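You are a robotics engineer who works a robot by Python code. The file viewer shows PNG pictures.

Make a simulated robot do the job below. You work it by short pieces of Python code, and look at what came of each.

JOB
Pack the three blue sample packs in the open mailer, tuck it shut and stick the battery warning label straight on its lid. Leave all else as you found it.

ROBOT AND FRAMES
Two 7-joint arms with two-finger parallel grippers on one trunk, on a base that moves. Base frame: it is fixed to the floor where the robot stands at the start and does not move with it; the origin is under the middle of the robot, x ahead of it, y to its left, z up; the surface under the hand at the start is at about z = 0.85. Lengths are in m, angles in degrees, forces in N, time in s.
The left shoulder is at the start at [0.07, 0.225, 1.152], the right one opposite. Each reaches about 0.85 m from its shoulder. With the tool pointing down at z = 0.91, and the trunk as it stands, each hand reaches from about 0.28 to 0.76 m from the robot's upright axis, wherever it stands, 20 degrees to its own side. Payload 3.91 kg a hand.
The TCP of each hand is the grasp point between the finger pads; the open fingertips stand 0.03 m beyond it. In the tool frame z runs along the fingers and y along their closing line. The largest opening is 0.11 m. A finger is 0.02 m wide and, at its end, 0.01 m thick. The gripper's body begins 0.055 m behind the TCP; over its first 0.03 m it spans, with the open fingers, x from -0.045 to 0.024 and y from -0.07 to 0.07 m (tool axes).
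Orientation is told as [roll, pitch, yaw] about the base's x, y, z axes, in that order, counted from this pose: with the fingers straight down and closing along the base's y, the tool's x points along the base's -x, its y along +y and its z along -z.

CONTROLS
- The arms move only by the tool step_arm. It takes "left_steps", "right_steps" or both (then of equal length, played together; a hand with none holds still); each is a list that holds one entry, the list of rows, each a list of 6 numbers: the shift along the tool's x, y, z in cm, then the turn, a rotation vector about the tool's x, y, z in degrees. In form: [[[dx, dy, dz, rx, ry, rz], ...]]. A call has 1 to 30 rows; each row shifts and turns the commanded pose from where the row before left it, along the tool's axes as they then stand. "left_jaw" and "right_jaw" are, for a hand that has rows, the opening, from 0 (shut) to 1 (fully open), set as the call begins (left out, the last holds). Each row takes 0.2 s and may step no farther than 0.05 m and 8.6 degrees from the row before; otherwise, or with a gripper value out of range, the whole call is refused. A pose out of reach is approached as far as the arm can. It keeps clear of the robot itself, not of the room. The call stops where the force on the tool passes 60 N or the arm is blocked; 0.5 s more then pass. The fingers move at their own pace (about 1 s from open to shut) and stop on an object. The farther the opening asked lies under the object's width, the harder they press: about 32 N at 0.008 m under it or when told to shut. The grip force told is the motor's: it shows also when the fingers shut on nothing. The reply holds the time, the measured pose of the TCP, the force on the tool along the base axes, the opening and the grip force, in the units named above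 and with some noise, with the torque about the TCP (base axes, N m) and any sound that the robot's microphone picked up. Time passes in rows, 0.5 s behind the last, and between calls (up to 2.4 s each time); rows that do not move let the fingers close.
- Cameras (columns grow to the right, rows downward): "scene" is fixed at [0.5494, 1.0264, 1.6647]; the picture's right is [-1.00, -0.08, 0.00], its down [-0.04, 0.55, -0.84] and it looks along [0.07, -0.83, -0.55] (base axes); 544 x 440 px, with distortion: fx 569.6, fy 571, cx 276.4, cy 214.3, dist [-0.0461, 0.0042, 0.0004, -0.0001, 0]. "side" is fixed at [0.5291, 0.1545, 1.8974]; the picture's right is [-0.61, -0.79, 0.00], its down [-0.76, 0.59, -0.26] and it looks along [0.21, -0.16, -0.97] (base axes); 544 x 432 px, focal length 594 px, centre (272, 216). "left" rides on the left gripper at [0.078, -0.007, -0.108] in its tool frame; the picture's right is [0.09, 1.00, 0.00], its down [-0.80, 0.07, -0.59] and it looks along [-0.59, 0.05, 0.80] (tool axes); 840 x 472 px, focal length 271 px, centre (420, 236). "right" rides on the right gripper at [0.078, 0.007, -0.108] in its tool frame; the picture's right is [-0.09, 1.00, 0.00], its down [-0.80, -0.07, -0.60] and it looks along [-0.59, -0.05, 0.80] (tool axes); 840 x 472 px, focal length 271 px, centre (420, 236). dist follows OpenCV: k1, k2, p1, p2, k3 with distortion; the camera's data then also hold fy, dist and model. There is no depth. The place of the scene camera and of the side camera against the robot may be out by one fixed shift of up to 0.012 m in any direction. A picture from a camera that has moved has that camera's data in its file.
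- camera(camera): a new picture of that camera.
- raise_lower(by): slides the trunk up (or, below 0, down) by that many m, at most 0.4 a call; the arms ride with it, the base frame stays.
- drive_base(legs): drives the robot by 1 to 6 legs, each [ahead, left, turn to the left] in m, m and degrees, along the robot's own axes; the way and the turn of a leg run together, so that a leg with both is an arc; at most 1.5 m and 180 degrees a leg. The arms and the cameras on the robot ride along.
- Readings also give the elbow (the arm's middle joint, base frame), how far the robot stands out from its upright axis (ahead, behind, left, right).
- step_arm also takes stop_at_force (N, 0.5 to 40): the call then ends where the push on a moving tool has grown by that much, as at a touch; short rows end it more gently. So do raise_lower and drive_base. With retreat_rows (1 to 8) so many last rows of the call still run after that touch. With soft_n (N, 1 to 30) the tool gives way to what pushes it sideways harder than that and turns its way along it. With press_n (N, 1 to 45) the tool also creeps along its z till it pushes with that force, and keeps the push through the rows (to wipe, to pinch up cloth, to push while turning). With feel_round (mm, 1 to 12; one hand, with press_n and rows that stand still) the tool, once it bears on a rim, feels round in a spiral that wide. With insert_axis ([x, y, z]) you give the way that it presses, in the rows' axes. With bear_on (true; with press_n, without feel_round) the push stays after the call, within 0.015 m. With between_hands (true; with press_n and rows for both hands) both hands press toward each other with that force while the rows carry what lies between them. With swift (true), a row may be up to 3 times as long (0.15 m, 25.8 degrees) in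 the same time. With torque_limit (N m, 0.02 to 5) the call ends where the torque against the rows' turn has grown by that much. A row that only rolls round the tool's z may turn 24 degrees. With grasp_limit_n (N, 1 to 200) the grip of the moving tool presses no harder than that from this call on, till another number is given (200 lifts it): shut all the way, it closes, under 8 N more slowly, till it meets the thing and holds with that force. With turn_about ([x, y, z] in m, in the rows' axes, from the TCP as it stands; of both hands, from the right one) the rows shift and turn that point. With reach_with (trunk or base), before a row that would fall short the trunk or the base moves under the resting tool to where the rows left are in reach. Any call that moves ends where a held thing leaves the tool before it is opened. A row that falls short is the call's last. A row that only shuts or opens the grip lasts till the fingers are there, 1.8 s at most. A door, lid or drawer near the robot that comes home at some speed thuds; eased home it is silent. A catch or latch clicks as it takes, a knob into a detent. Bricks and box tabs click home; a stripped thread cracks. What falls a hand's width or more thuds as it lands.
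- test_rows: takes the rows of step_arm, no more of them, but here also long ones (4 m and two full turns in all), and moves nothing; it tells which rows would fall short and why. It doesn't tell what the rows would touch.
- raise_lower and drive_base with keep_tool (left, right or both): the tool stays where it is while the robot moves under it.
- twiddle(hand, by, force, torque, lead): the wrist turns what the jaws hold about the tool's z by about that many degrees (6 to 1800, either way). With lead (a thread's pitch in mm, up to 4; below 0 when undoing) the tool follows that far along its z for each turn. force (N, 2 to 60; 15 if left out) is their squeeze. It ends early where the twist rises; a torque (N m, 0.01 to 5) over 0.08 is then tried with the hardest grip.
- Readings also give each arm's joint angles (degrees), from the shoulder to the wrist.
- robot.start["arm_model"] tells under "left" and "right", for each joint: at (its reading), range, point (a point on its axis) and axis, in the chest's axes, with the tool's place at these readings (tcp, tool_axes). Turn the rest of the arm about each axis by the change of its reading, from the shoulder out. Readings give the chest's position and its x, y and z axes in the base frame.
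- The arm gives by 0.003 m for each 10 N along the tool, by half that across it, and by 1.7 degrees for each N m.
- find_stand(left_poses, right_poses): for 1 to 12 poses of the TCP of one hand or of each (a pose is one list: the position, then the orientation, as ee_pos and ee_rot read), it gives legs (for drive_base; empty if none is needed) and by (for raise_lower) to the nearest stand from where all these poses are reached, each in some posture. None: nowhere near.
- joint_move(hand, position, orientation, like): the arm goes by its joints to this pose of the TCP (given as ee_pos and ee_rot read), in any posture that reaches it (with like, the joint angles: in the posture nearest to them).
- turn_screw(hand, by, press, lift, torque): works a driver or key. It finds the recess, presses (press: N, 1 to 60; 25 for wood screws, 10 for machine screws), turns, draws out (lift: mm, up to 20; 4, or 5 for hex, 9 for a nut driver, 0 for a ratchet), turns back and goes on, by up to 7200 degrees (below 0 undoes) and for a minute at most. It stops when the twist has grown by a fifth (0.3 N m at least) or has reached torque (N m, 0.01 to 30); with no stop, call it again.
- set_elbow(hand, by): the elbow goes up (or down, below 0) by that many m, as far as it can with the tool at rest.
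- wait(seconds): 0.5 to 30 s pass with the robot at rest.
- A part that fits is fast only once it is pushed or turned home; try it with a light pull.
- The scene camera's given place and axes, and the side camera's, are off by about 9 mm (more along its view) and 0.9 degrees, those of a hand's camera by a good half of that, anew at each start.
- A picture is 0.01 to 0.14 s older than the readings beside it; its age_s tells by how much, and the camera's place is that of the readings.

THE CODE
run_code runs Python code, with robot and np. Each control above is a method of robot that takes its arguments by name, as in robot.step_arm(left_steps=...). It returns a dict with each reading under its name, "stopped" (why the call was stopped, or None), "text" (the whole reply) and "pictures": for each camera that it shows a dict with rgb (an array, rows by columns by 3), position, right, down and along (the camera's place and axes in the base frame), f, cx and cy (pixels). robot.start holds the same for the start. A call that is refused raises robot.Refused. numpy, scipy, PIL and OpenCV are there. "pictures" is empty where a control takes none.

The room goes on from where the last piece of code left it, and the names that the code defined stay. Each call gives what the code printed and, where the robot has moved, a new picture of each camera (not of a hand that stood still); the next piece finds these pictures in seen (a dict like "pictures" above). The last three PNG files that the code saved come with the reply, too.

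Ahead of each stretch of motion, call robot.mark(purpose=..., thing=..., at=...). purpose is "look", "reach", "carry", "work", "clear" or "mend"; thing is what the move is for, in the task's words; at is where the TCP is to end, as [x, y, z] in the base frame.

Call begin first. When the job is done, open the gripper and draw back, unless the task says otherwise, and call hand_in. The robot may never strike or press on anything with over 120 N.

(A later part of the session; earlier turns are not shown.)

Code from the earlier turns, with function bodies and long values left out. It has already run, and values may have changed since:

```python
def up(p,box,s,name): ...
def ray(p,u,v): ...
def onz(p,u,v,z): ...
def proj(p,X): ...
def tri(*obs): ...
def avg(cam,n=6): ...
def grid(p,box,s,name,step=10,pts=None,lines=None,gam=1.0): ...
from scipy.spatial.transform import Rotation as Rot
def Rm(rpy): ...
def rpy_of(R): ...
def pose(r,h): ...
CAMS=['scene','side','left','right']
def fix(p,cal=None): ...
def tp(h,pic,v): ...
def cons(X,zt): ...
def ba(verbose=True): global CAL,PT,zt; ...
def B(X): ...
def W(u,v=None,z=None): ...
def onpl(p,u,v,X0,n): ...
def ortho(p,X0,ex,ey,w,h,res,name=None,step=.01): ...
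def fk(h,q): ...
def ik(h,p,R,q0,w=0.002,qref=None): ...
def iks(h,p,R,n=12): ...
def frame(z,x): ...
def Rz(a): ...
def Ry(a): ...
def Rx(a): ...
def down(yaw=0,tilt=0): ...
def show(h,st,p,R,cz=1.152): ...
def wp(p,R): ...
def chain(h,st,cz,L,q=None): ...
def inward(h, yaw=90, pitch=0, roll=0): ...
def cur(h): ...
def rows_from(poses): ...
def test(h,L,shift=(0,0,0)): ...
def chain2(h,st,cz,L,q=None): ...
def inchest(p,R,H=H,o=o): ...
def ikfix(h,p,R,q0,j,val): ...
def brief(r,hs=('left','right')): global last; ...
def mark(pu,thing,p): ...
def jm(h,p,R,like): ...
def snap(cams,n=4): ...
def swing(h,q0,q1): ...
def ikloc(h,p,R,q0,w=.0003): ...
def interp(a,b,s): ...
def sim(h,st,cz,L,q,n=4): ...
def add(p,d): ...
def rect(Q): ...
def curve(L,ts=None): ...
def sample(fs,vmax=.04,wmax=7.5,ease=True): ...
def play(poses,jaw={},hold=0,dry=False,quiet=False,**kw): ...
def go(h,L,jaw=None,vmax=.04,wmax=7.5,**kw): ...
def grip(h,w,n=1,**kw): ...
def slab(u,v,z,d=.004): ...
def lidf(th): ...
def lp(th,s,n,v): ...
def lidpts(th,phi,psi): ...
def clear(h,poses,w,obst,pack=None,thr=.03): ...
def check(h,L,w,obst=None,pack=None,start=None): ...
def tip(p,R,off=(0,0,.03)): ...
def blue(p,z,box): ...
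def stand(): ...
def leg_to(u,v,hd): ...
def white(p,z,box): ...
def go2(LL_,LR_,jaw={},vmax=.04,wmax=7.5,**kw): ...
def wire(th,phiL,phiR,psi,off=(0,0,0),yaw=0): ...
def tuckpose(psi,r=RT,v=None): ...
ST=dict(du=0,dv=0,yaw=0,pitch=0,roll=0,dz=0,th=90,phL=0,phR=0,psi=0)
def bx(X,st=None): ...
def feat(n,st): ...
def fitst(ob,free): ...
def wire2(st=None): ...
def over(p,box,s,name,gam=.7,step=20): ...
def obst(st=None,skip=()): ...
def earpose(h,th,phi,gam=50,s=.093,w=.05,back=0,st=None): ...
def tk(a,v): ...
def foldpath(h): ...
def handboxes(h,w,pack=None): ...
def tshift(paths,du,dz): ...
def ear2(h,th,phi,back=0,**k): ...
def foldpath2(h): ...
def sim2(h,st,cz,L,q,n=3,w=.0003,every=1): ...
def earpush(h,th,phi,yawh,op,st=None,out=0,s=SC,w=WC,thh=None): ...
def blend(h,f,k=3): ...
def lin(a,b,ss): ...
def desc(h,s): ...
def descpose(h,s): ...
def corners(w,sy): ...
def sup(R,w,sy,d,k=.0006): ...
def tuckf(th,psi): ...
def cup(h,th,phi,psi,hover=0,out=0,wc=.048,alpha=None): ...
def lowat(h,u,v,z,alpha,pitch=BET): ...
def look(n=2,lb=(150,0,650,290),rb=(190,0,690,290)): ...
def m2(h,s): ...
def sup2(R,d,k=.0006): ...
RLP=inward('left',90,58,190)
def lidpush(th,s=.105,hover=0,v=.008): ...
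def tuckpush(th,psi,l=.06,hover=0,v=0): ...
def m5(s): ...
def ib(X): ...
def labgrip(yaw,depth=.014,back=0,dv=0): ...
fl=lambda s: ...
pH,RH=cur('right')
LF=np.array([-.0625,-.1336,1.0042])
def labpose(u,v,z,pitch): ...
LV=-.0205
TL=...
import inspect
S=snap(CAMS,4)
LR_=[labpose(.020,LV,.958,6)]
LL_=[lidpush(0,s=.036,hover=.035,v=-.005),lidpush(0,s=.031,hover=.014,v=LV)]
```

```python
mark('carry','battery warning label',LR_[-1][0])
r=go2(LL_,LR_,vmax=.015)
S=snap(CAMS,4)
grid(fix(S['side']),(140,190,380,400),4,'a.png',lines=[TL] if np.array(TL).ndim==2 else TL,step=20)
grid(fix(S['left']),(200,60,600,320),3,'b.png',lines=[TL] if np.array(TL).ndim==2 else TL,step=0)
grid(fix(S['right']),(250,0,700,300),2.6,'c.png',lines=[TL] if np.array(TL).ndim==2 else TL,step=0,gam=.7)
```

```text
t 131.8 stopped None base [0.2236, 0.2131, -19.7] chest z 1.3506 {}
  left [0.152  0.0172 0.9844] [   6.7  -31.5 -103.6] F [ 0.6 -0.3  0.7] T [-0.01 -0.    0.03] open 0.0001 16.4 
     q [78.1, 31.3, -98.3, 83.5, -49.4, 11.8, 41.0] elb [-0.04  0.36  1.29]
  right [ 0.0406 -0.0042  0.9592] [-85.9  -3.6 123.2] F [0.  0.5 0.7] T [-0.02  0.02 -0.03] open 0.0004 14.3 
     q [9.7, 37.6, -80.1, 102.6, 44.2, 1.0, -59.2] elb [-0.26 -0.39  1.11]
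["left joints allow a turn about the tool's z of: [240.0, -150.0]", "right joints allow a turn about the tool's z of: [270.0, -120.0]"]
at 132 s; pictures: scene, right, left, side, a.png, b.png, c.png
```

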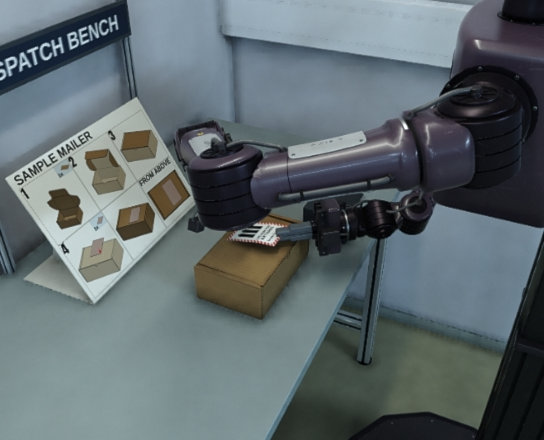

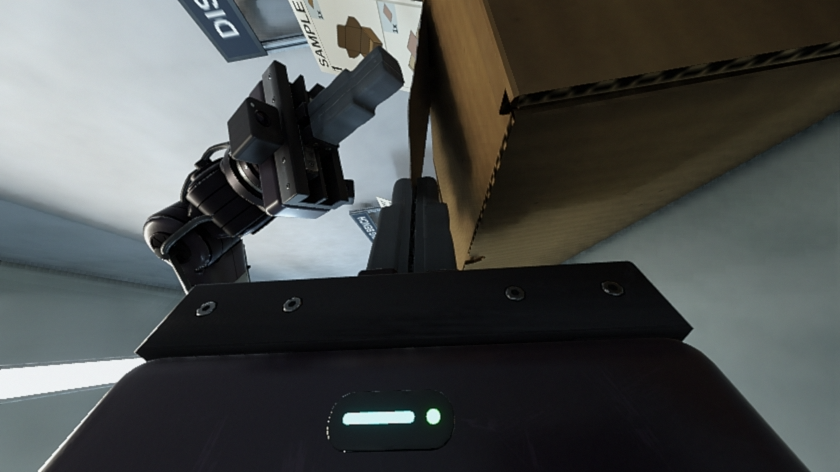

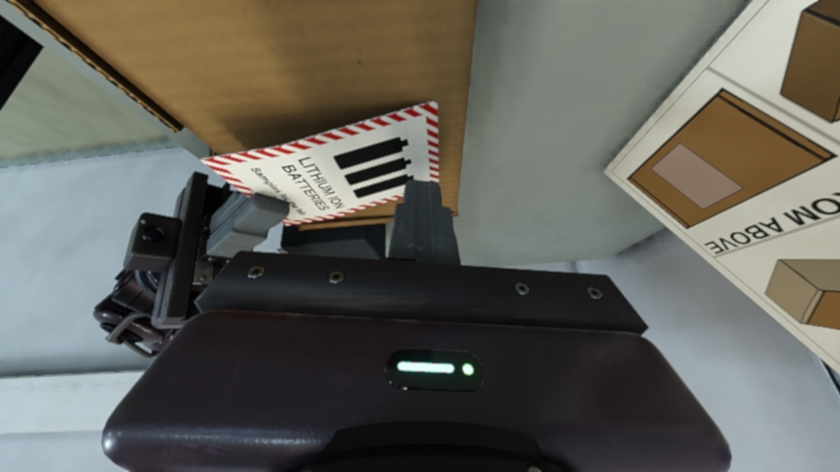

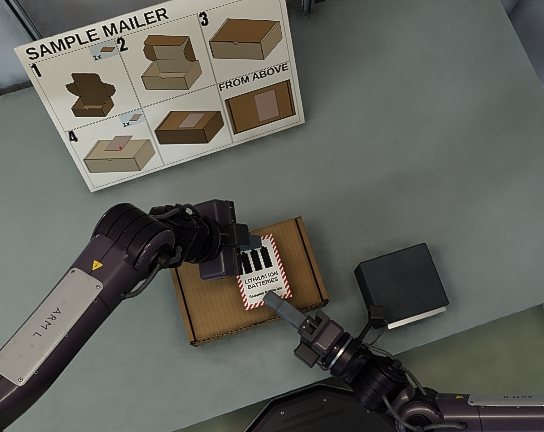

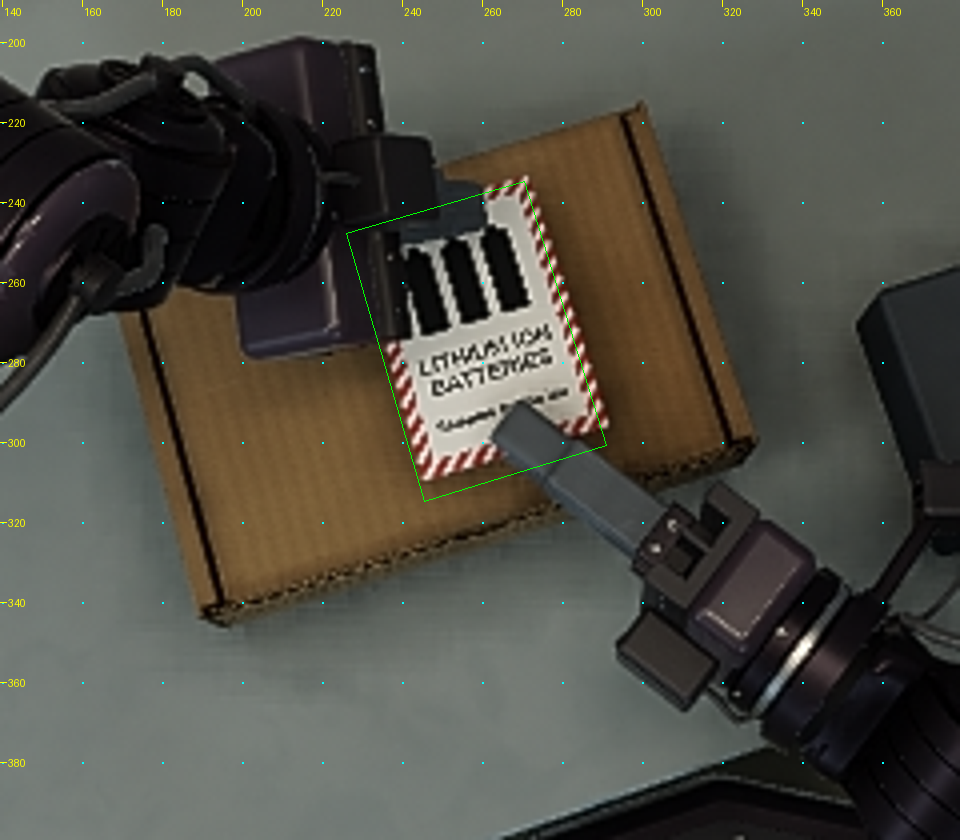

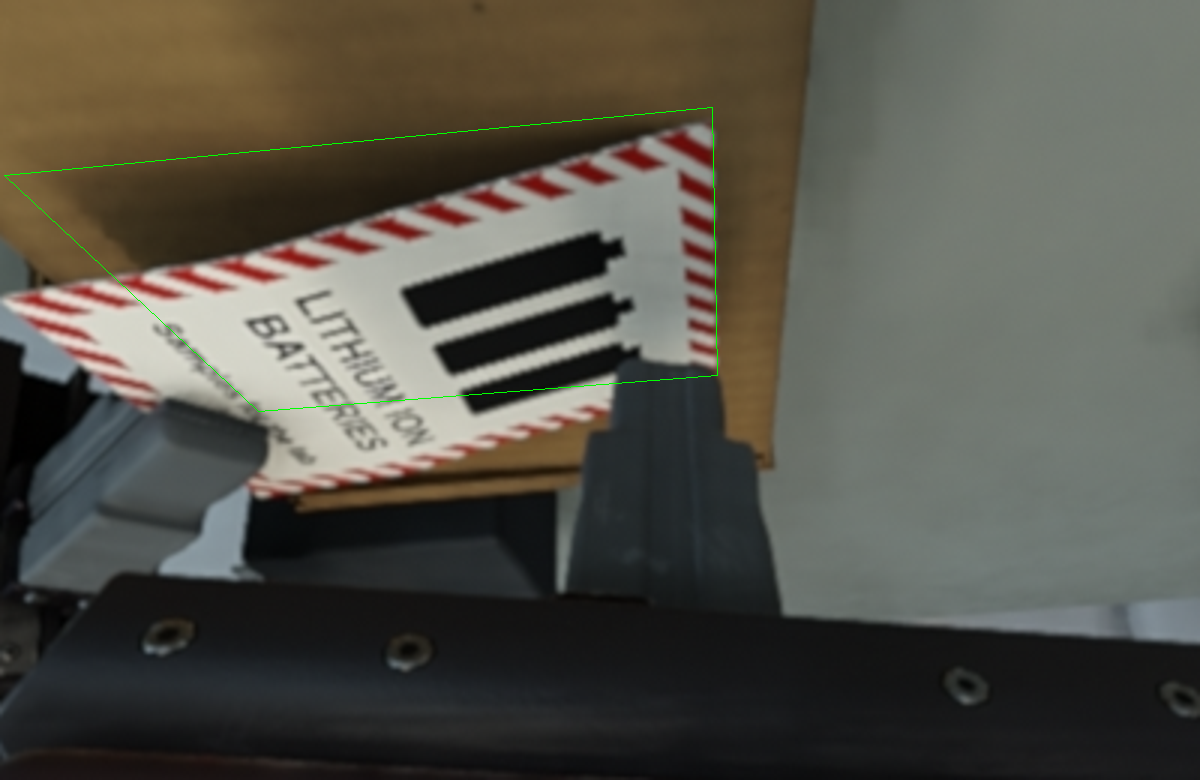

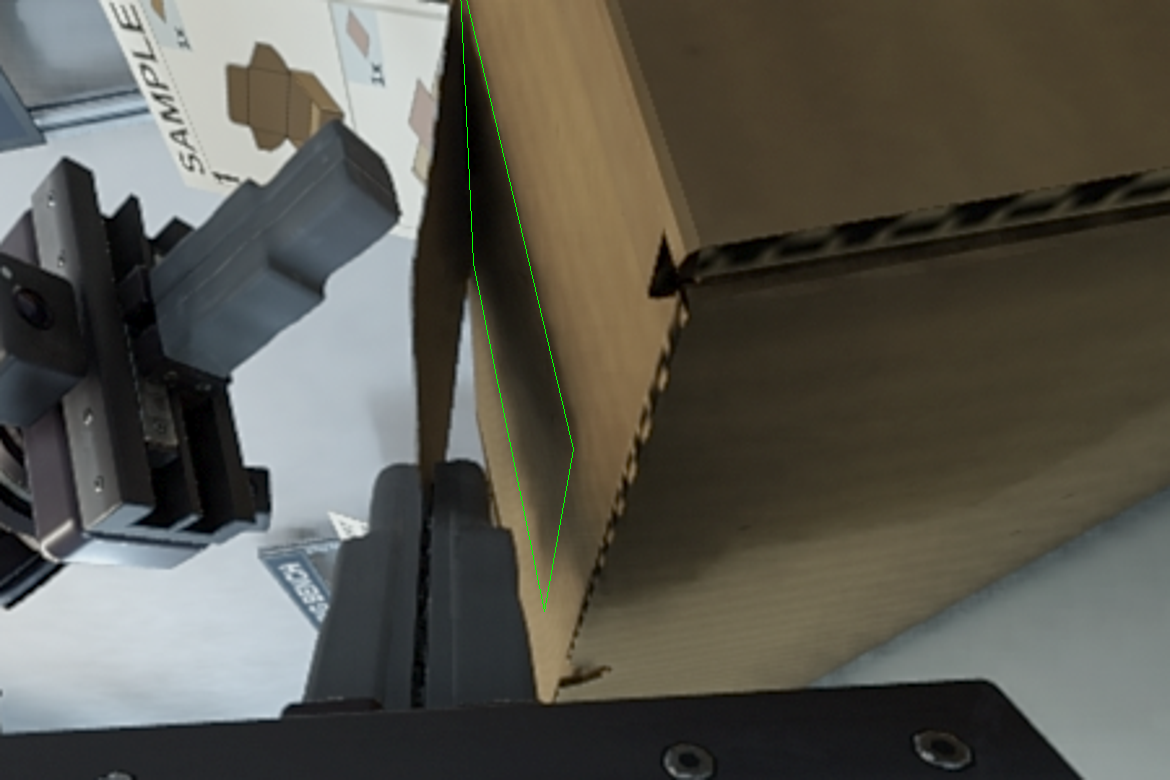

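```python
ps=fix(S['side']); pl=fix(S['left'])
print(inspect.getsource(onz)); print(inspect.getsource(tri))
def sp(x,y,box=(140,190),s=4): return (box[0]+x/s-.5,box[1]+y/s-.5)
fr=ib(onz(ps,sp(527,177),.936)); nr=ib(onz(ps,sp(608,426),.958)); nl=ib(onz(ps,sp(424,481),.958))
print(fr,nr,nl)
print('edge yaw',np.degrees(np.arctan2((fr-nr)[1],(fr-nr)[0])),'front',np.degrees(np.arctan2(-(nl-nr)[0],(nl-nr)[1])))
fl=ib(onz(pl,sp(712,121,(200,60),3),.936)); f2=ib(onz(pl,sp(718,370,(200,60),3),.936)); nl2=ib(onz(pl,sp(0,298,(200,60),3),.958)); nr2=ib(onz(pl,sp(258,498,(200,60),3),.958))
b1=ib(onz(pl,sp(812,10,(200,60),3),.935)); b2=ib(onz(pl,sp(774,460,(200,60),3),.935))
print(fl,f2,nl2,nr2,b1,b2)
```

```text
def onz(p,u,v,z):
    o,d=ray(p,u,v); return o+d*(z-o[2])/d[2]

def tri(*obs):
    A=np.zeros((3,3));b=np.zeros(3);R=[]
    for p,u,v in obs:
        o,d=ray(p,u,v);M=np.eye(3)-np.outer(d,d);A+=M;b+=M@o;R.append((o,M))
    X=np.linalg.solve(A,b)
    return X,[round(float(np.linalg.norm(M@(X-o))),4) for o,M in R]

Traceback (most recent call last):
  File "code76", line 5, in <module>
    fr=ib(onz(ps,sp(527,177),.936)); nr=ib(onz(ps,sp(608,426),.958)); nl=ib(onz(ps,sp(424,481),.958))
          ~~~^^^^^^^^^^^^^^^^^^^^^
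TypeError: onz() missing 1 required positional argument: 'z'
at 132 s; pictures: none, as the robot has not moved
```

```python
fr=ib(onz(ps,*sp(527,177),.936)); nr=ib(onz(ps,*sp(608,426),.958)); nl=ib(onz(ps,*sp(424,481),.958))
print(fr,nr,nl)
print('edge yaw',np.degrees(np.arctan2((fr-nr)[1],(fr-nr)[0])),'front',np.degrees(np.arctan2(-(nl-nr)[0],(nl-nr)[1])))
q=lambda x,y,z: ib(onz(pl,*sp(x,y,(200,60),3),z))
print(q(712,121,.936),q(718,370,.936),q(0,298,.958),q(258,498,.958),q(812,10,.935),q(774,460,.935))
```

```text
[ 0.1326 -0.06    0.936 ] [ 0.0209 -0.0597  0.958 ] [0.0214 0.0162 0.958 ]
edge yaw -0.19468998367661158 front -0.3826436266827003
[0.1313 0.0168 0.936 ] [ 0.1315 -0.0544  0.936 ] [0.0211 0.0176 0.958 ] [ 0.0196 -0.0584  0.958 ] [0.1455 0.0326 0.935 ] [ 0.1477 -0.1077  0.935 ]
at 132 s; pictures: none, as the robot has not moved
```

```python
tgt=lidpush(0,s=.030,hover=-.008,v=LV)
mark('work','battery warning label',lidpush(0,s=.030,hover=-.003,v=LV)[0])
r=play({'left':lin(cur('left'),tgt,np.linspace(0,1,8))},stop_at_force=5)
r=robot.wait(seconds=.5); brief(r)
S=snap(CAMS,4)
grid(fix(S['side']),(140,190,380,400),4,'a.png',lines=[TL] if np.array(TL).ndim==2 else TL,step=20)
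grid(fix(S['left']),(150,60,550,320),3,'b.png',lines=[TL] if np.array(TL).ndim==2 else TL,step=0)
grid(fix(S['right']),(250,0,700,300),2.6,'c.png',lines=[TL] if np.array(TL).ndim==2 else TL,step=0,gam=.7)
```

```text
t 133.7 stopped stopped in row 7 (left hand): the force on the tool changed by as much as was asked; the commanded pose now lies on the row's line, as far along as the tool got base [0.2236, 0.2131, -19.7] chest z 1.3505 {}
  left [0.1536 0.0179 0.9674] [   6.5  -31.6 -103.6] F [-0.8 -0.7  0.7] T [ 0.04 -0.02  0.04] open 0.0001 16.5 
     q [76.3, 30.2, -98.8, 81.2, -48.2, 11.7, 39.5] elb [-0.04  0.36  1.29]
["left joints allow a turn about the tool's z of: [240.0, -150.0]", "stopped in row 7 (left hand): the force on the tool changed by as much as was asked; the commanded pose now lies on the row's line, as far along as the tool got"]
t 134.2 stopped None base [0.2236, 0.2131, -19.7] chest z 1.3505 {}
  left [0.1535 0.0179 0.9676] [   6.5  -31.6 -103.6] F [-1.2  0.1  0.6] T [-0.04  0.04 -0.04] open 0.0001 17.0 
     q [76.3, 30.2, -98.8, 81.2, -48.1, 11.7, 39.5] elb [-0.04  0.36  1.29]
  right [ 0.0408 -0.0041  0.9591] [-85.8  -3.7 123.2] F [ 0.8  0.5 -0.8] T [0.   0.02 0.03] open 0.0004 14.1 
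     q [9.7, 37.6, -80.0, 102.6, 44.1, 0.9, -59.2] elb [-0.26 -0.39  1.11]
at 134 s; pictures: scene, left, side, a.png, b.png, c.png
```

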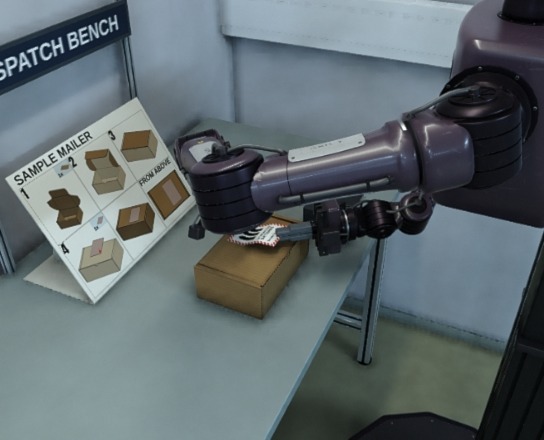

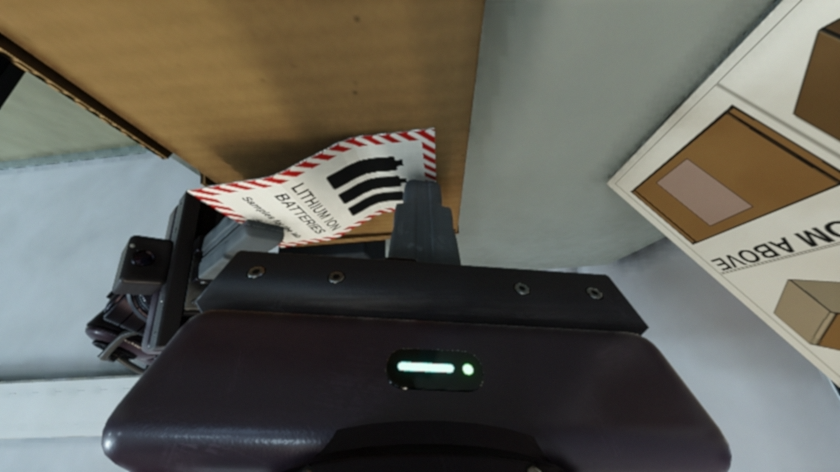

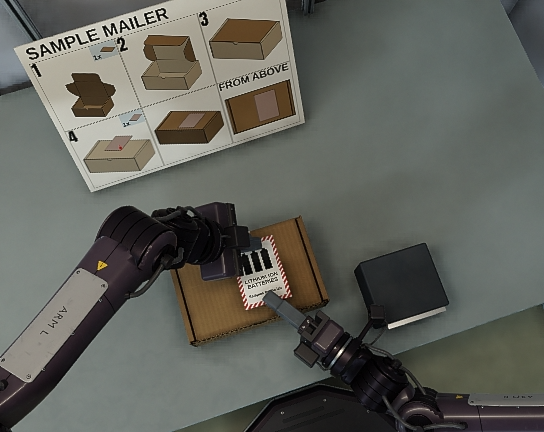

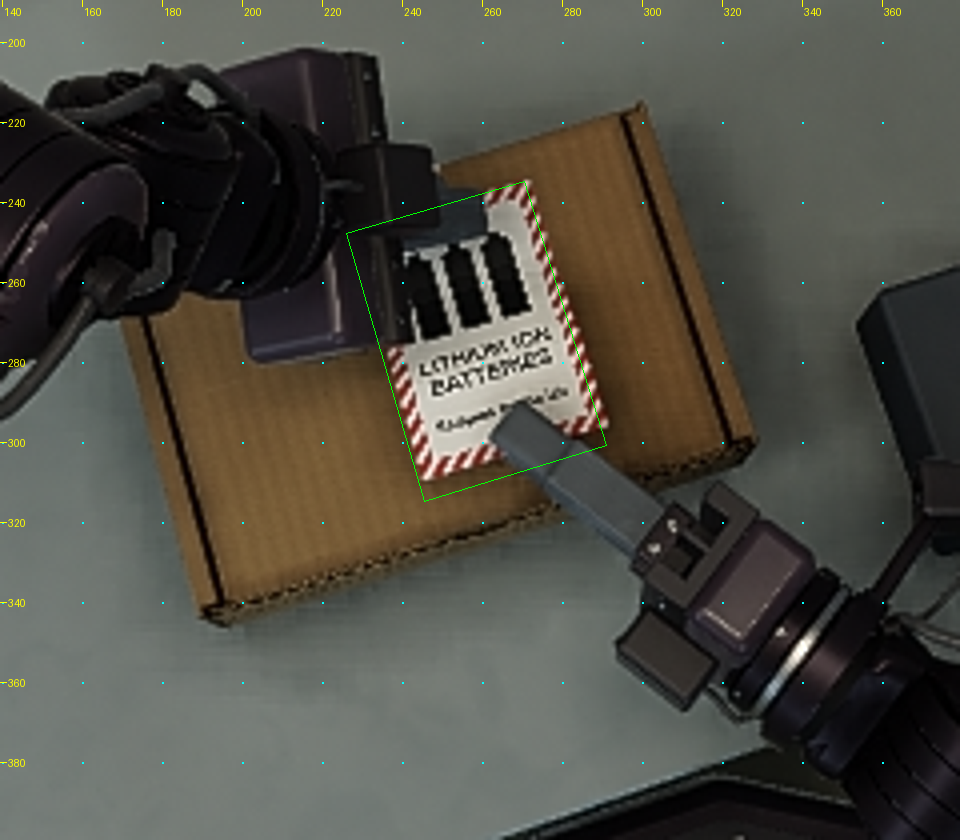

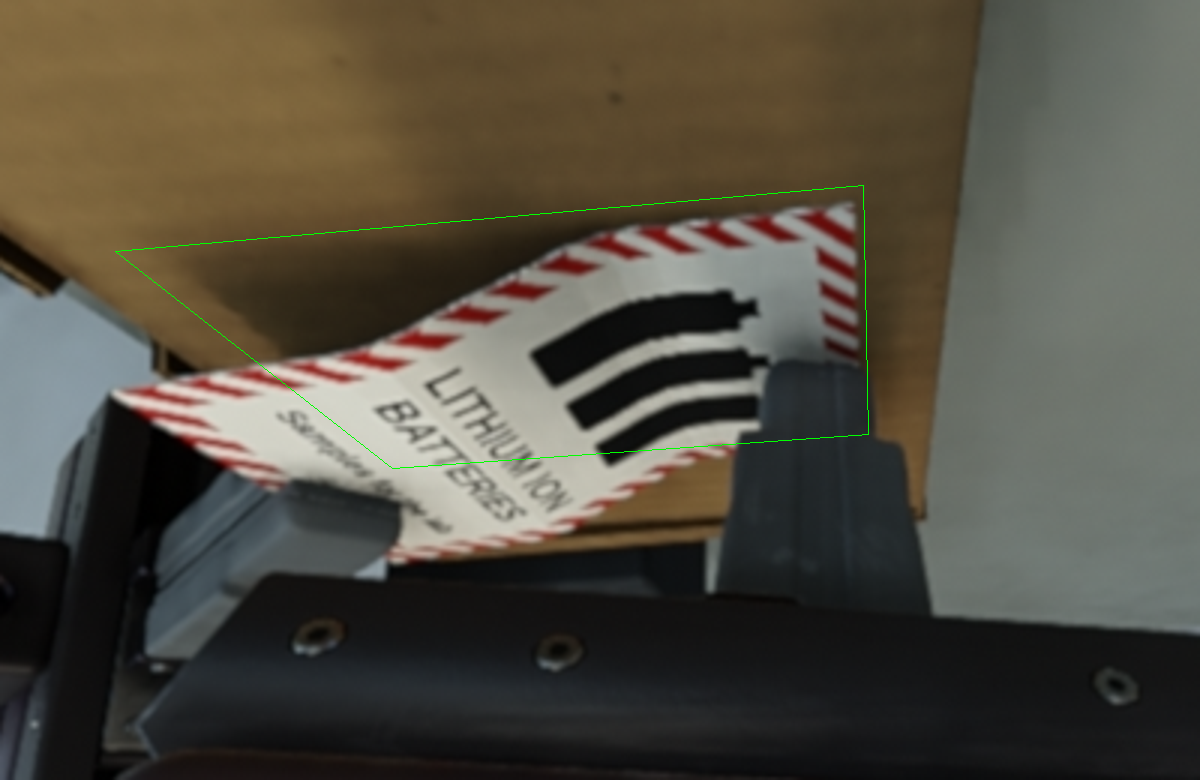

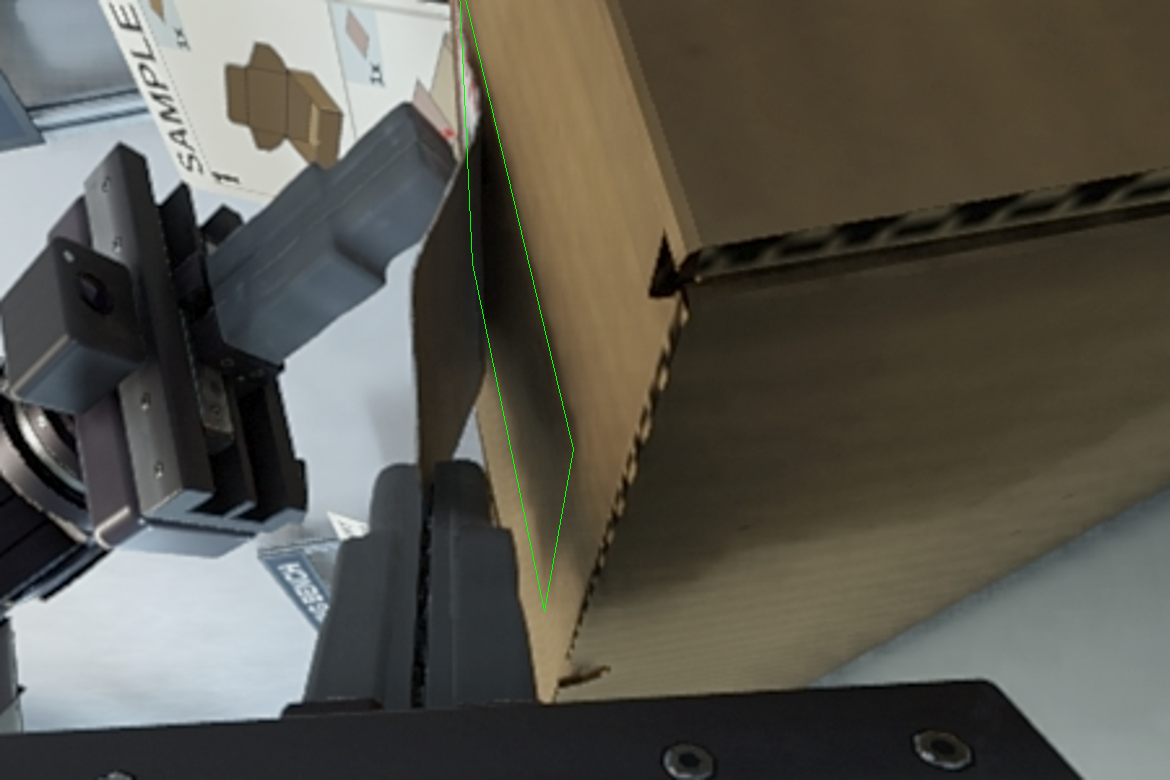

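```python
p0,R0r=cur('right')
def pitched(a):  # fingers pitched down by a more degrees, about the tool's x
    ax=np.cross([0,0,1.],R0r[:,2]); ax/=np.linalg.norm(ax)
    return Rot.from_rotvec(np.radians(a)*ax).as_matrix()@R0r
RS=pitched(45); print(RS)
def steady(h,u=.045,v=-.109): return tip(bx([u,v,.935+h]),RS,(0,.014,.029))
Lw=[(p0+[-.02,0,0],R0r),(p0+[-.037,-.008,.004],pitched(3)),tip(bx([.008,-.075,.962]),pitched(26),(0,.014,.029)),steady(.016,u=.04,v=-.107),steady(.004)]
for p,R in Lw: print(p.round(4), ib(W(p+R@[0,0,.03])).round(4))
check('right',Lw,0.010,obst(skip=('label',)))
f=curve([cur('right')]+Lw)
for s in np.linspace(0,1,14):
    p,R=f(s); print(round(s,2),[ib(W(p+R@np.array(o))).round(3) for o in ([.01,.015,.03],[-.01,.015,.03])], clear('right',[(p,R)],.01,obst(skip=('label',)),thr=.015))
```

```text
[[ 0.5093 -0.6658  0.5453]
 [-0.8596 -0.3624  0.3603]
 [-0.0423 -0.6522 -0.7569]]
[ 0.0208 -0.0041  0.9591] [ 0.0145 -0.0221  0.9569]
[ 0.0038 -0.0121  0.9631] [-0.0024 -0.0306  0.9593]
[ 0.0234 -0.051   0.9887] [ 0.015  -0.0712  0.9736]
[ 0.0626 -0.0785  0.9821] [ 0.0497 -0.1013  0.9594]
[ 0.0676 -0.0806  0.9701] [ 0.0547 -0.1033  0.9474]
{'wallF': (0.0035, 'fin+', 3), 'wallR': (0.0023, 'tip+', 49), 'disp': (0.0125, 'cam', 5), 'lid': (0.0024, 'tip+', 49), 'tuck': (0.0033, 'fin+', 3), 'earR': (0.0025, 'tip+', 49)}
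10 rows: every row is in reach
0.0 [array([ 0.039, -0.03 ,  0.941]), array([ 0.027, -0.013,  0.943])] {'wallF': (0.0044, 'fin+', 0), 'disp': (0.0125, 'cam', 0), 'lid': (0.0033, 'fin+', 0), 'tuck': (0.0041, 'fin+', 0)}
0.08 [array([ 0.025, -0.03 ,  0.941]), array([ 0.014, -0.014,  0.943])] {'wallF': (0.0035, 'fin+', 0), 'disp': (0.0125, 'cam', 0), 'lid': (0.0039, 'fin+', 0), 'tuck': (0.0042, 'fin+', 0)}
0.15 [array([ 0.013, -0.031,  0.942]), array([ 0.001, -0.015,  0.943])] {'wallF': (0.0075, 'tip+', 0), 'disp': (0.0135, 'cam', 0), 'lid': (0.0063, 'tip+', 0), 'tuck': (0.0071, 'tip+', 0)}
0.23 [array([ 0.002, -0.038,  0.944]), array([-0.01 , -0.021,  0.945])] {'wallF': (0.0084, 'tip+', 0), 'lid': (0.0083, 'tip+', 0), 'tuck': (0.0081, 'tip+', 0)}
0.31 [array([ 0.001, -0.045,  0.947]), array([-0.01 , -0.029,  0.948])] {'wallF': (0.0114, 'tip+', 0), 'lid': (0.0112, 'tip+', 0), 'tuck': (0.0111, 'tip+', 0)}
0.38 [array([ 0.003, -0.055,  0.951]), array([-0.008, -0.038,  0.953])] {}
0.46 [array([ 0.007, -0.066,  0.957]), array([-0.004, -0.049,  0.958])] {}
0.54 [array([ 0.011, -0.076,  0.96 ]), array([-0.   , -0.06 ,  0.961])] {}
0.62 [array([ 0.015, -0.085,  0.96 ]), array([ 0.004, -0.069,  0.961])] {}
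0.69 [array([ 0.022, -0.095,  0.957]), array([ 0.011, -0.078,  0.958])] {}
0.77 [array([ 0.031, -0.104,  0.955]), array([ 0.02 , -0.087,  0.956])] {}
0.85 [array([ 0.039, -0.112,  0.952]), array([ 0.029, -0.095,  0.953])] {}
0.92 [array([ 0.046, -0.116,  0.948]), array([ 0.035, -0.099,  0.949])] {'wallR': (0.0134, 'tip+', 0), 'lid': (0.0136, 'tip+', 0), 'earR': (0.0137, 'tip+', 0)}
1.0 [array([ 0.05 , -0.117,  0.937]), array([ 0.04 , -0.101,  0.938])] {'wallR': (0.0023, 'tip+', 0), 'lid': (0.0024, 'tip+', 0), 'earR': (0.0025, 'tip+', 0)}
at 134 s; pictures: scene, side
```

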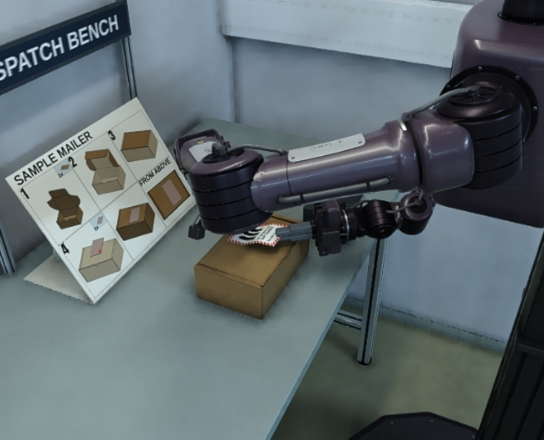

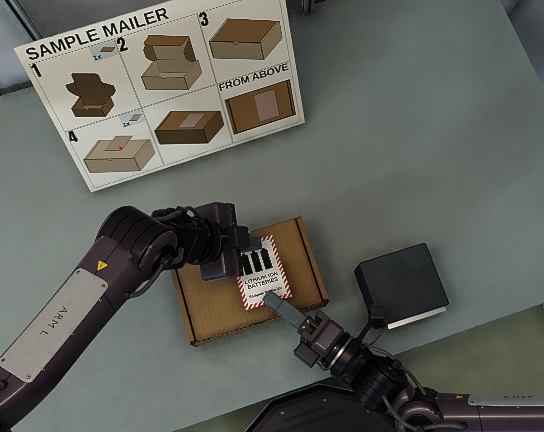

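```python
def dn(h): return [float(x) for x in cur(h)[1].T@np.array([0,0,-1.])]
mark('work','battery warning label',cur('left')[0]+[0,0,-.002])
r=robot.step_arm(left_steps=[[[0.]*6]*3],press_n=6,insert_axis=dn('left'),bear_on=True); brief(r); print(r['text'][-400:])
mark('clear','battery warning label',Lw[1][0])
r=grip('right',.010)
r=go('right',Lw[:2],vmax=.012)
brief(r)
S=snap(CAMS,3)
grid(fix(S['side']),(140,190,380,400),4,'a.png',lines=[TL] if np.array(TL).ndim==2 else TL,step=20)
grid(fix(S['left']),(150,60,550,320),3,'b.png',lines=[TL] if np.array(TL).ndim==2 else TL,step=0)
grid(fix(S['right']),(250,0,700,300),2.6,'c.png',lines=[TL] if np.array(TL).ndim==2 else TL,step=0,gam=.7)
```

```text
t 135.1 stopped None base [0.2236, 0.2131, -19.7] chest z 1.3506 {}
  left [0.1534 0.0175 0.9663] [   6.6  -31.7 -103.7] F [-1.  -0.4  3.9] T [-0.02  0.05  0.  ] open 0.0001 17.3 
     q [76.2, 30.2, -98.8, 81.0, -47.9, 11.8, 39.3] elb [-0.04  0.36  1.29]
  right [ 0.0421 -0.0034  0.9579] [-85.9  -3.4 123.2] F [ 2.6  0.3 -1.3] T [-0.02  0.03  0.02] open 0.0004 14.8 
     q [9.8, 37.6, -80.0, 102.5, 43.9, 0.8, -59.1] elb [-0.26 -0.39  1.11]
7.6, -80.0, 102.5, 43.9, 0.8, -59.1]
right_elbow: [0.1987, -0.1924, 1.1067]
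left joints allow a turn about the tool's z of: [240.0, -150.0]
trunk travel left (down, up): [-0.846, 0.094]
robot x, y, heading: [0.2236, 0.2131, -19.7]
stands out: [0.583, 0.265, 0.432, 0.462]
chest position: [0.2274, 0.2137, 1.3506]
chest axes: [[0.9402, -0.3406, -0.0034], [0.3406, 0.9402, 0.0], [0.0032, -0.0011, 1.0]]
t 135.9 stopped None base [0.2236, 0.2131, -19.7] chest z 1.3531 {}
  right [ 0.0409 -0.0034  0.958 ] [-85.7  -3.6 123.2] F [-0.3  0.1  0.5] T [0.03 0.02 0.04] open 0.0101 0.1 
     q [9.8, 37.6, -80.0, 102.6, 43.9, 0.8, -59.1] elb [-0.26 -0.39  1.11]
["right joints allow a turn about the tool's z of: [270.0, -120.0]"]
t 137.8 stopped None base [0.2236, 0.2131, -19.7] chest z 1.3531 {}
  right [ 0.0034 -0.0118  0.9647] [-82.8  -3.6 123. ] F [0.2 0.4 0.6] T [0.02 0.03 0.04] open 0.0101 0.0 
     q [6.3, 41.6, -81.6, 109.3, 45.9, -1.4, -62.9] elb [-0.27 -0.41  1.11]
["right joints allow a turn about the tool's z of: [270.0, -120.0]"]
t 137.8 stopped None base [0.2236, 0.2131, -19.7] chest z 1.3531 {}
  left [0.1535 0.0176 0.9661] [   6.3  -31.5 -103.6] F [-1.4  0.4  5.3] T [-0.06  0.07  0.01] open 0.0001 16.8 
     q [76.3, 29.8, -98.8, 80.4, -48.3, 12.0, 39.3] elb [-0.03  0.35  1.28]
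  right [ 0.0034 -0.0118  0.9647] [-82.8  -3.6 123. ] F [0.2 0.4 0.6] T [0.02 0.03 0.04] open 0.0101 0.0 
     q [6.3, 41.6, -81.6, 109.3, 45.9, -1.4, -62.9] elb [-0.27 -0.41  1.11]
at 138 s; pictures: scene, right, side, a.png, b.png, c.png
```

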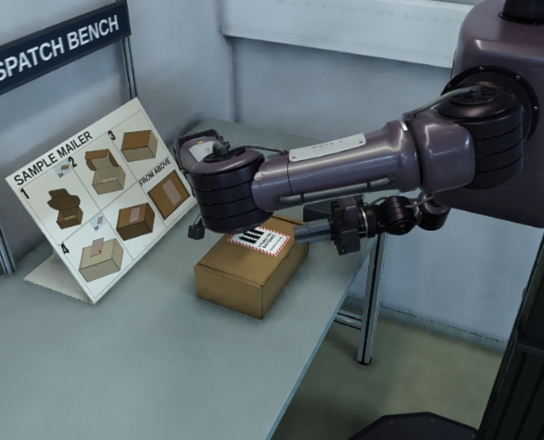

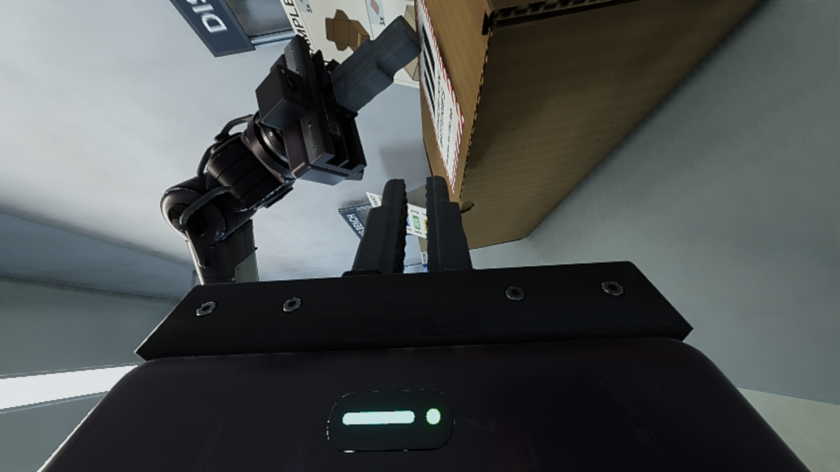

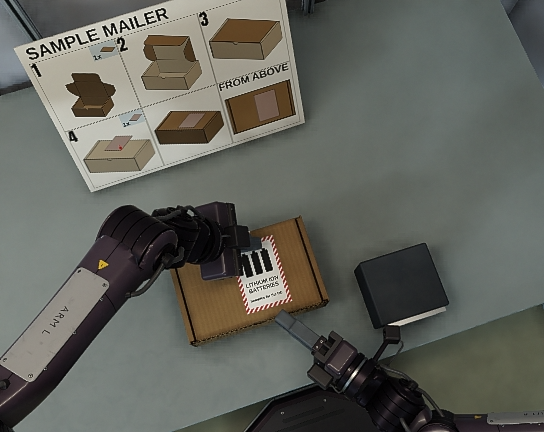

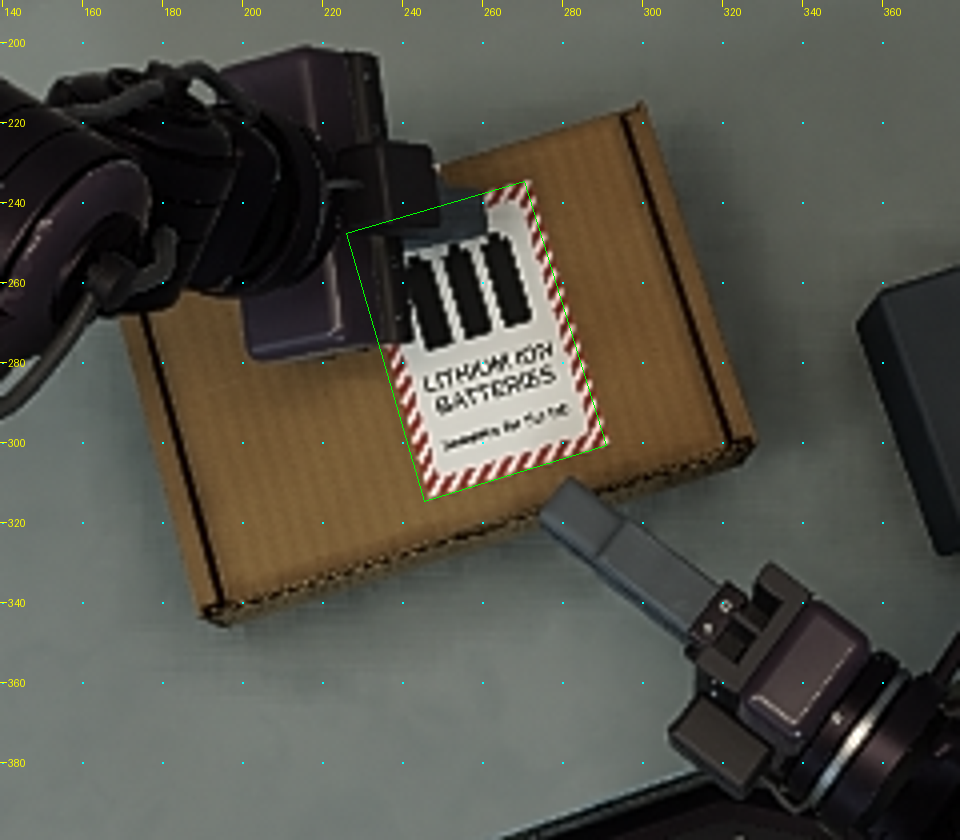

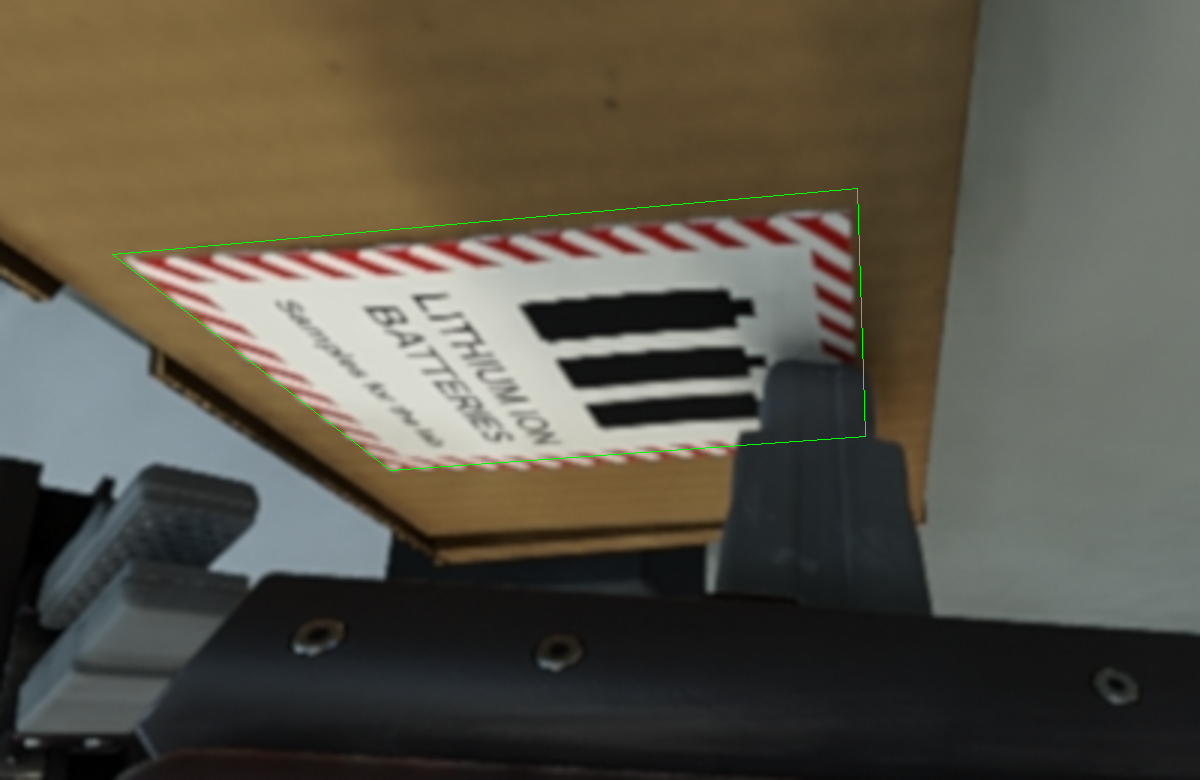

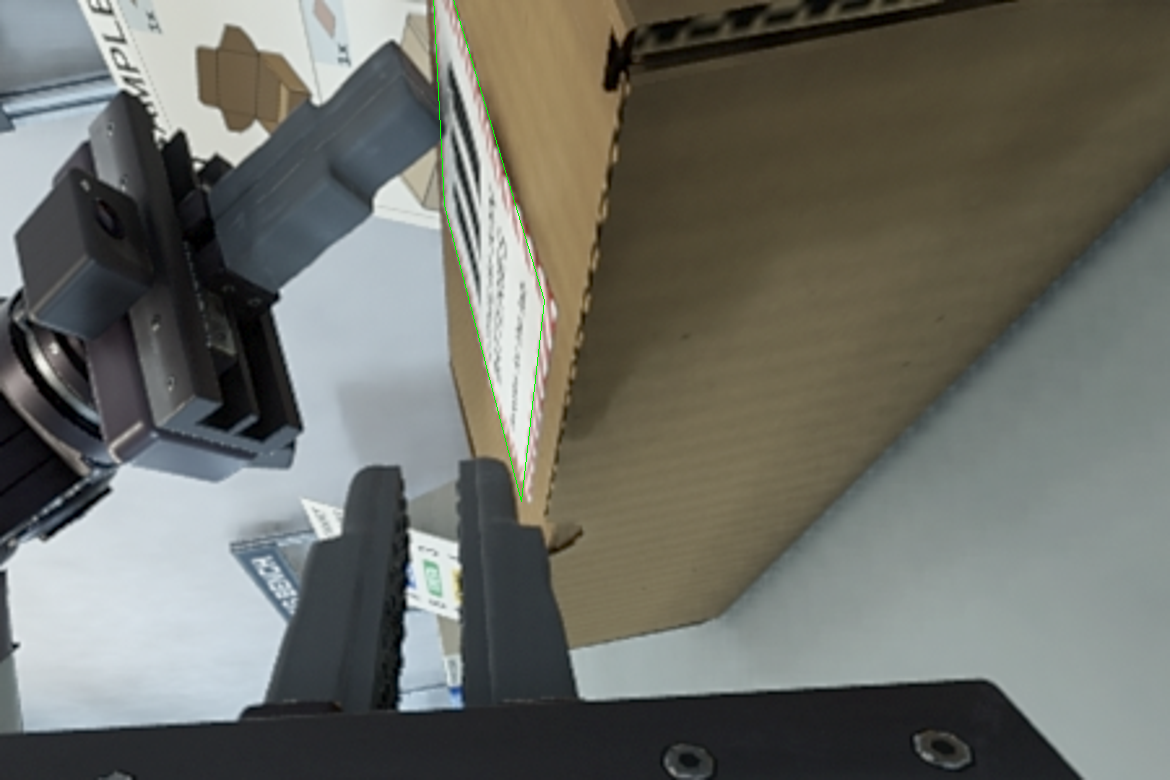

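```python
Ls=[tip(bx([.008,-.072,.960]),pitched(26),(0,.014,.029)),steady(.016,u=.04,v=-.101),steady(.005,v=-.103)]
mark('reach','mailer',steady(.0,v=-.103)[0])
r=go('right',Ls,vmax=.03)
mark('work','mailer',steady(.0,v=-.103)[0])
r=robot.step_arm(right_steps=[[[0.]*6]*4],press_n=11,insert_axis=dn('right'),bear_on=True); brief(r)
S=snap(CAMS,3)
grid(fix(S['side']),(140,190,380,400),4,'a.png',lines=[TL] if np.array(TL).ndim==2 else TL,step=20)
```

```text
t 140.1 stopped None base [0.2236, 0.2131, -19.7] chest z 1.3531 {}
  right [ 0.0689 -0.0762  0.9708] [-41.1  -2.5 120.6] F [ 0.1 -0.2 -0.6] T [-0.03  0.02  0.01] open 0.0101 0.0 
     q [25.6, 51.6, -60.8, 120.7, -26.2, -44.9, -16.0] elb [-0.21 -0.45  1.18]
["right joints allow a turn about the tool's z of: [240.0, -200.0]"]
t 141.0 stopped None base [0.2236, 0.2131, -19.7] chest z 1.3504 {}
  left [0.1535 0.0176 0.9661] [   6.5  -31.4 -103.6] F [-0.   0.7  6.6] T [0.01 0.   0.  ] open 0.0001 17.4 
     q [76.2, 29.8, -98.9, 80.3, -48.2, 12.0, 39.2] elb [-0.04  0.36  1.28]
  right [ 0.0681 -0.0766  0.9673] [-41.5  -2.5 120.5] F [-0.8 -2.6  9.8] T [-0.06 -0.08 -0.03] open 0.0092 0.1 
     q [25.1, 51.6, -61.5, 120.3, -24.0, -44.7, -17.7] elb [-0.21 -0.45  1.17]
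at 141 s; pictures: scene, right, side, a.png
```

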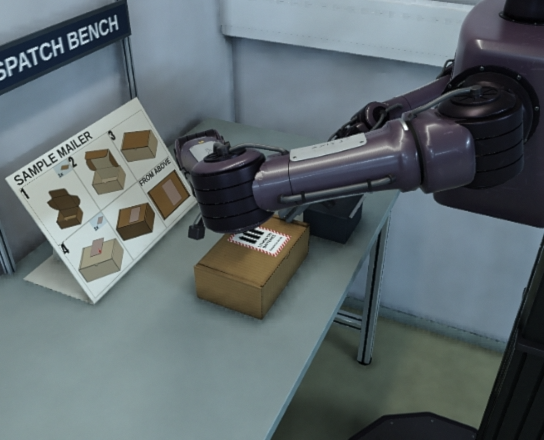

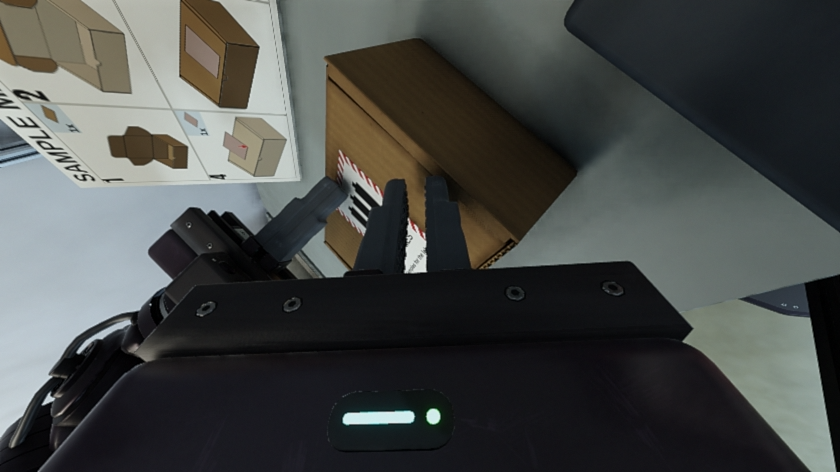

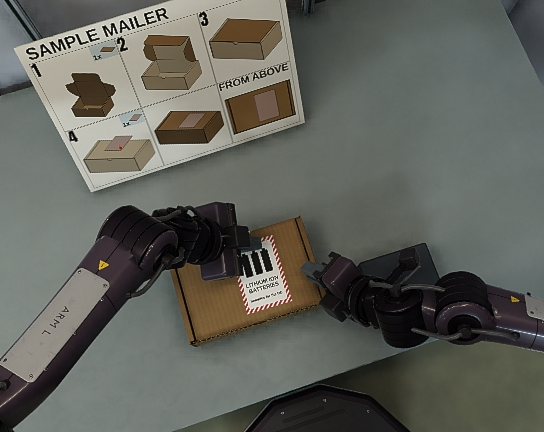

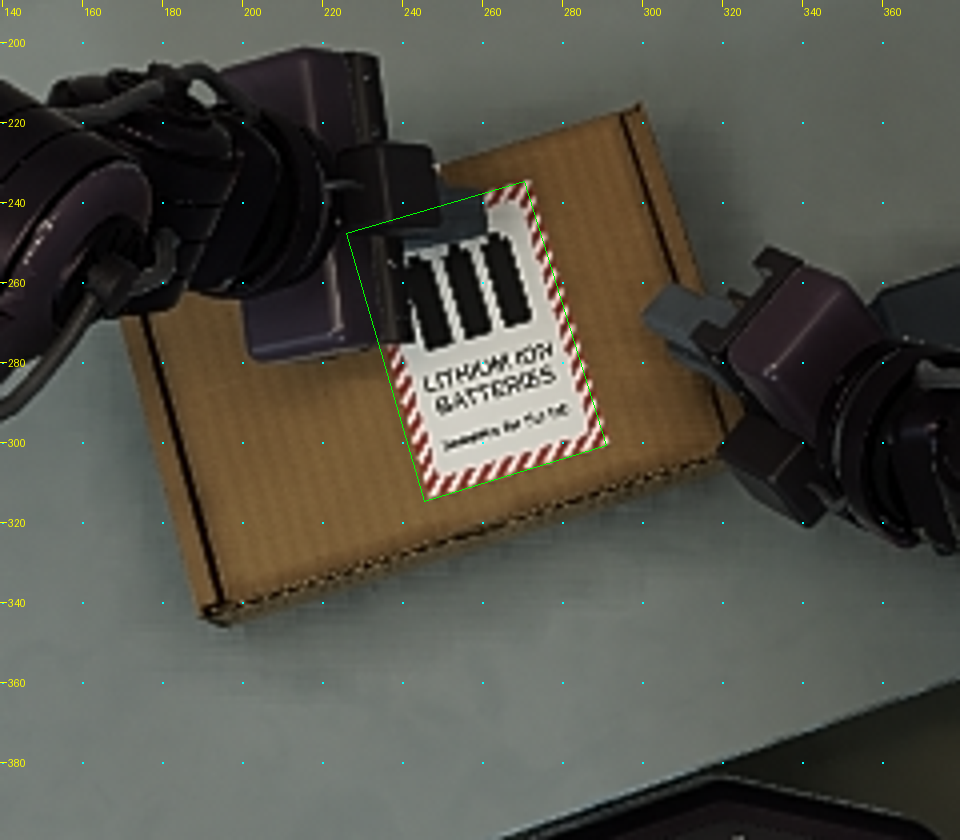

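```python
def rub(pts,press=5,vmax=.012,**kw):
    p,R=cur('left')
    L=[]
    for u,v in pts:
        q=lidpush(0,s=.1473-u,v=v)[0].copy(); q[2]=p[2]+.02*(q[0]-p[0]); L.append((q,R))
    mark('work','battery warning label',L[-1][0])
    return go('left',L,vmax=vmax,press_n=press,insert_axis=dn('left'),**kw)
r=rub([(.023,LV-.002)],bear_on=True); brief(r)
S=snap(CAMS,3)
grid(fix(S['side']),(140,190,380,400),4,'a.png',lines=[TL] if np.array(TL).ndim==2 else TL,step=20)
grid(fix(S['left']),(300,60,700,320),3,'b.png',lines=[TL] if np.array(TL).ndim==2 else TL,step=0)
```

```text
t 143.5 stopped None base [0.2236, 0.2131, -19.7] chest z 1.3502 {}
  left [0.0612 0.0174 0.9628] [   6.4  -31.6 -103.4] F [ 2.2 -0.   3.5] T [-0.02 -0.05  0.02] open 0.0001 17.6 
     q [71.6, 39.9, -97.7, 102.0, -46.1, 0.0, 44.8] elb [-0.07  0.4   1.27]
["left joints allow a turn about the tool's z of: [240.0, -140.0]"]
t 143.5 stopped None base [0.2236, 0.2131, -19.7] chest z 1.3502 {}
  left [0.0612 0.0174 0.9628] [   6.4  -31.6 -103.4] F [ 2.2 -0.   3.5] T [-0.02 -0.05  0.02] open 0.0001 17.6 
     q [71.6, 39.9, -97.7, 102.0, -46.1, 0.0, 44.8] elb [-0.07  0.4   1.27]
  right [ 0.0678 -0.0768  0.9673] [-41.3  -2.5 120.6] F [-2.3 -1.7 11.3] T [-0.08  0.01 -0.05] open 0.0096 0.1 
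     q [25.2, 51.5, -61.3, 120.3, -24.7, -44.6, -17.3] elb [-0.21 -0.45  1.17]
at 143 s; pictures: scene, left, side, a.png, b.png
```

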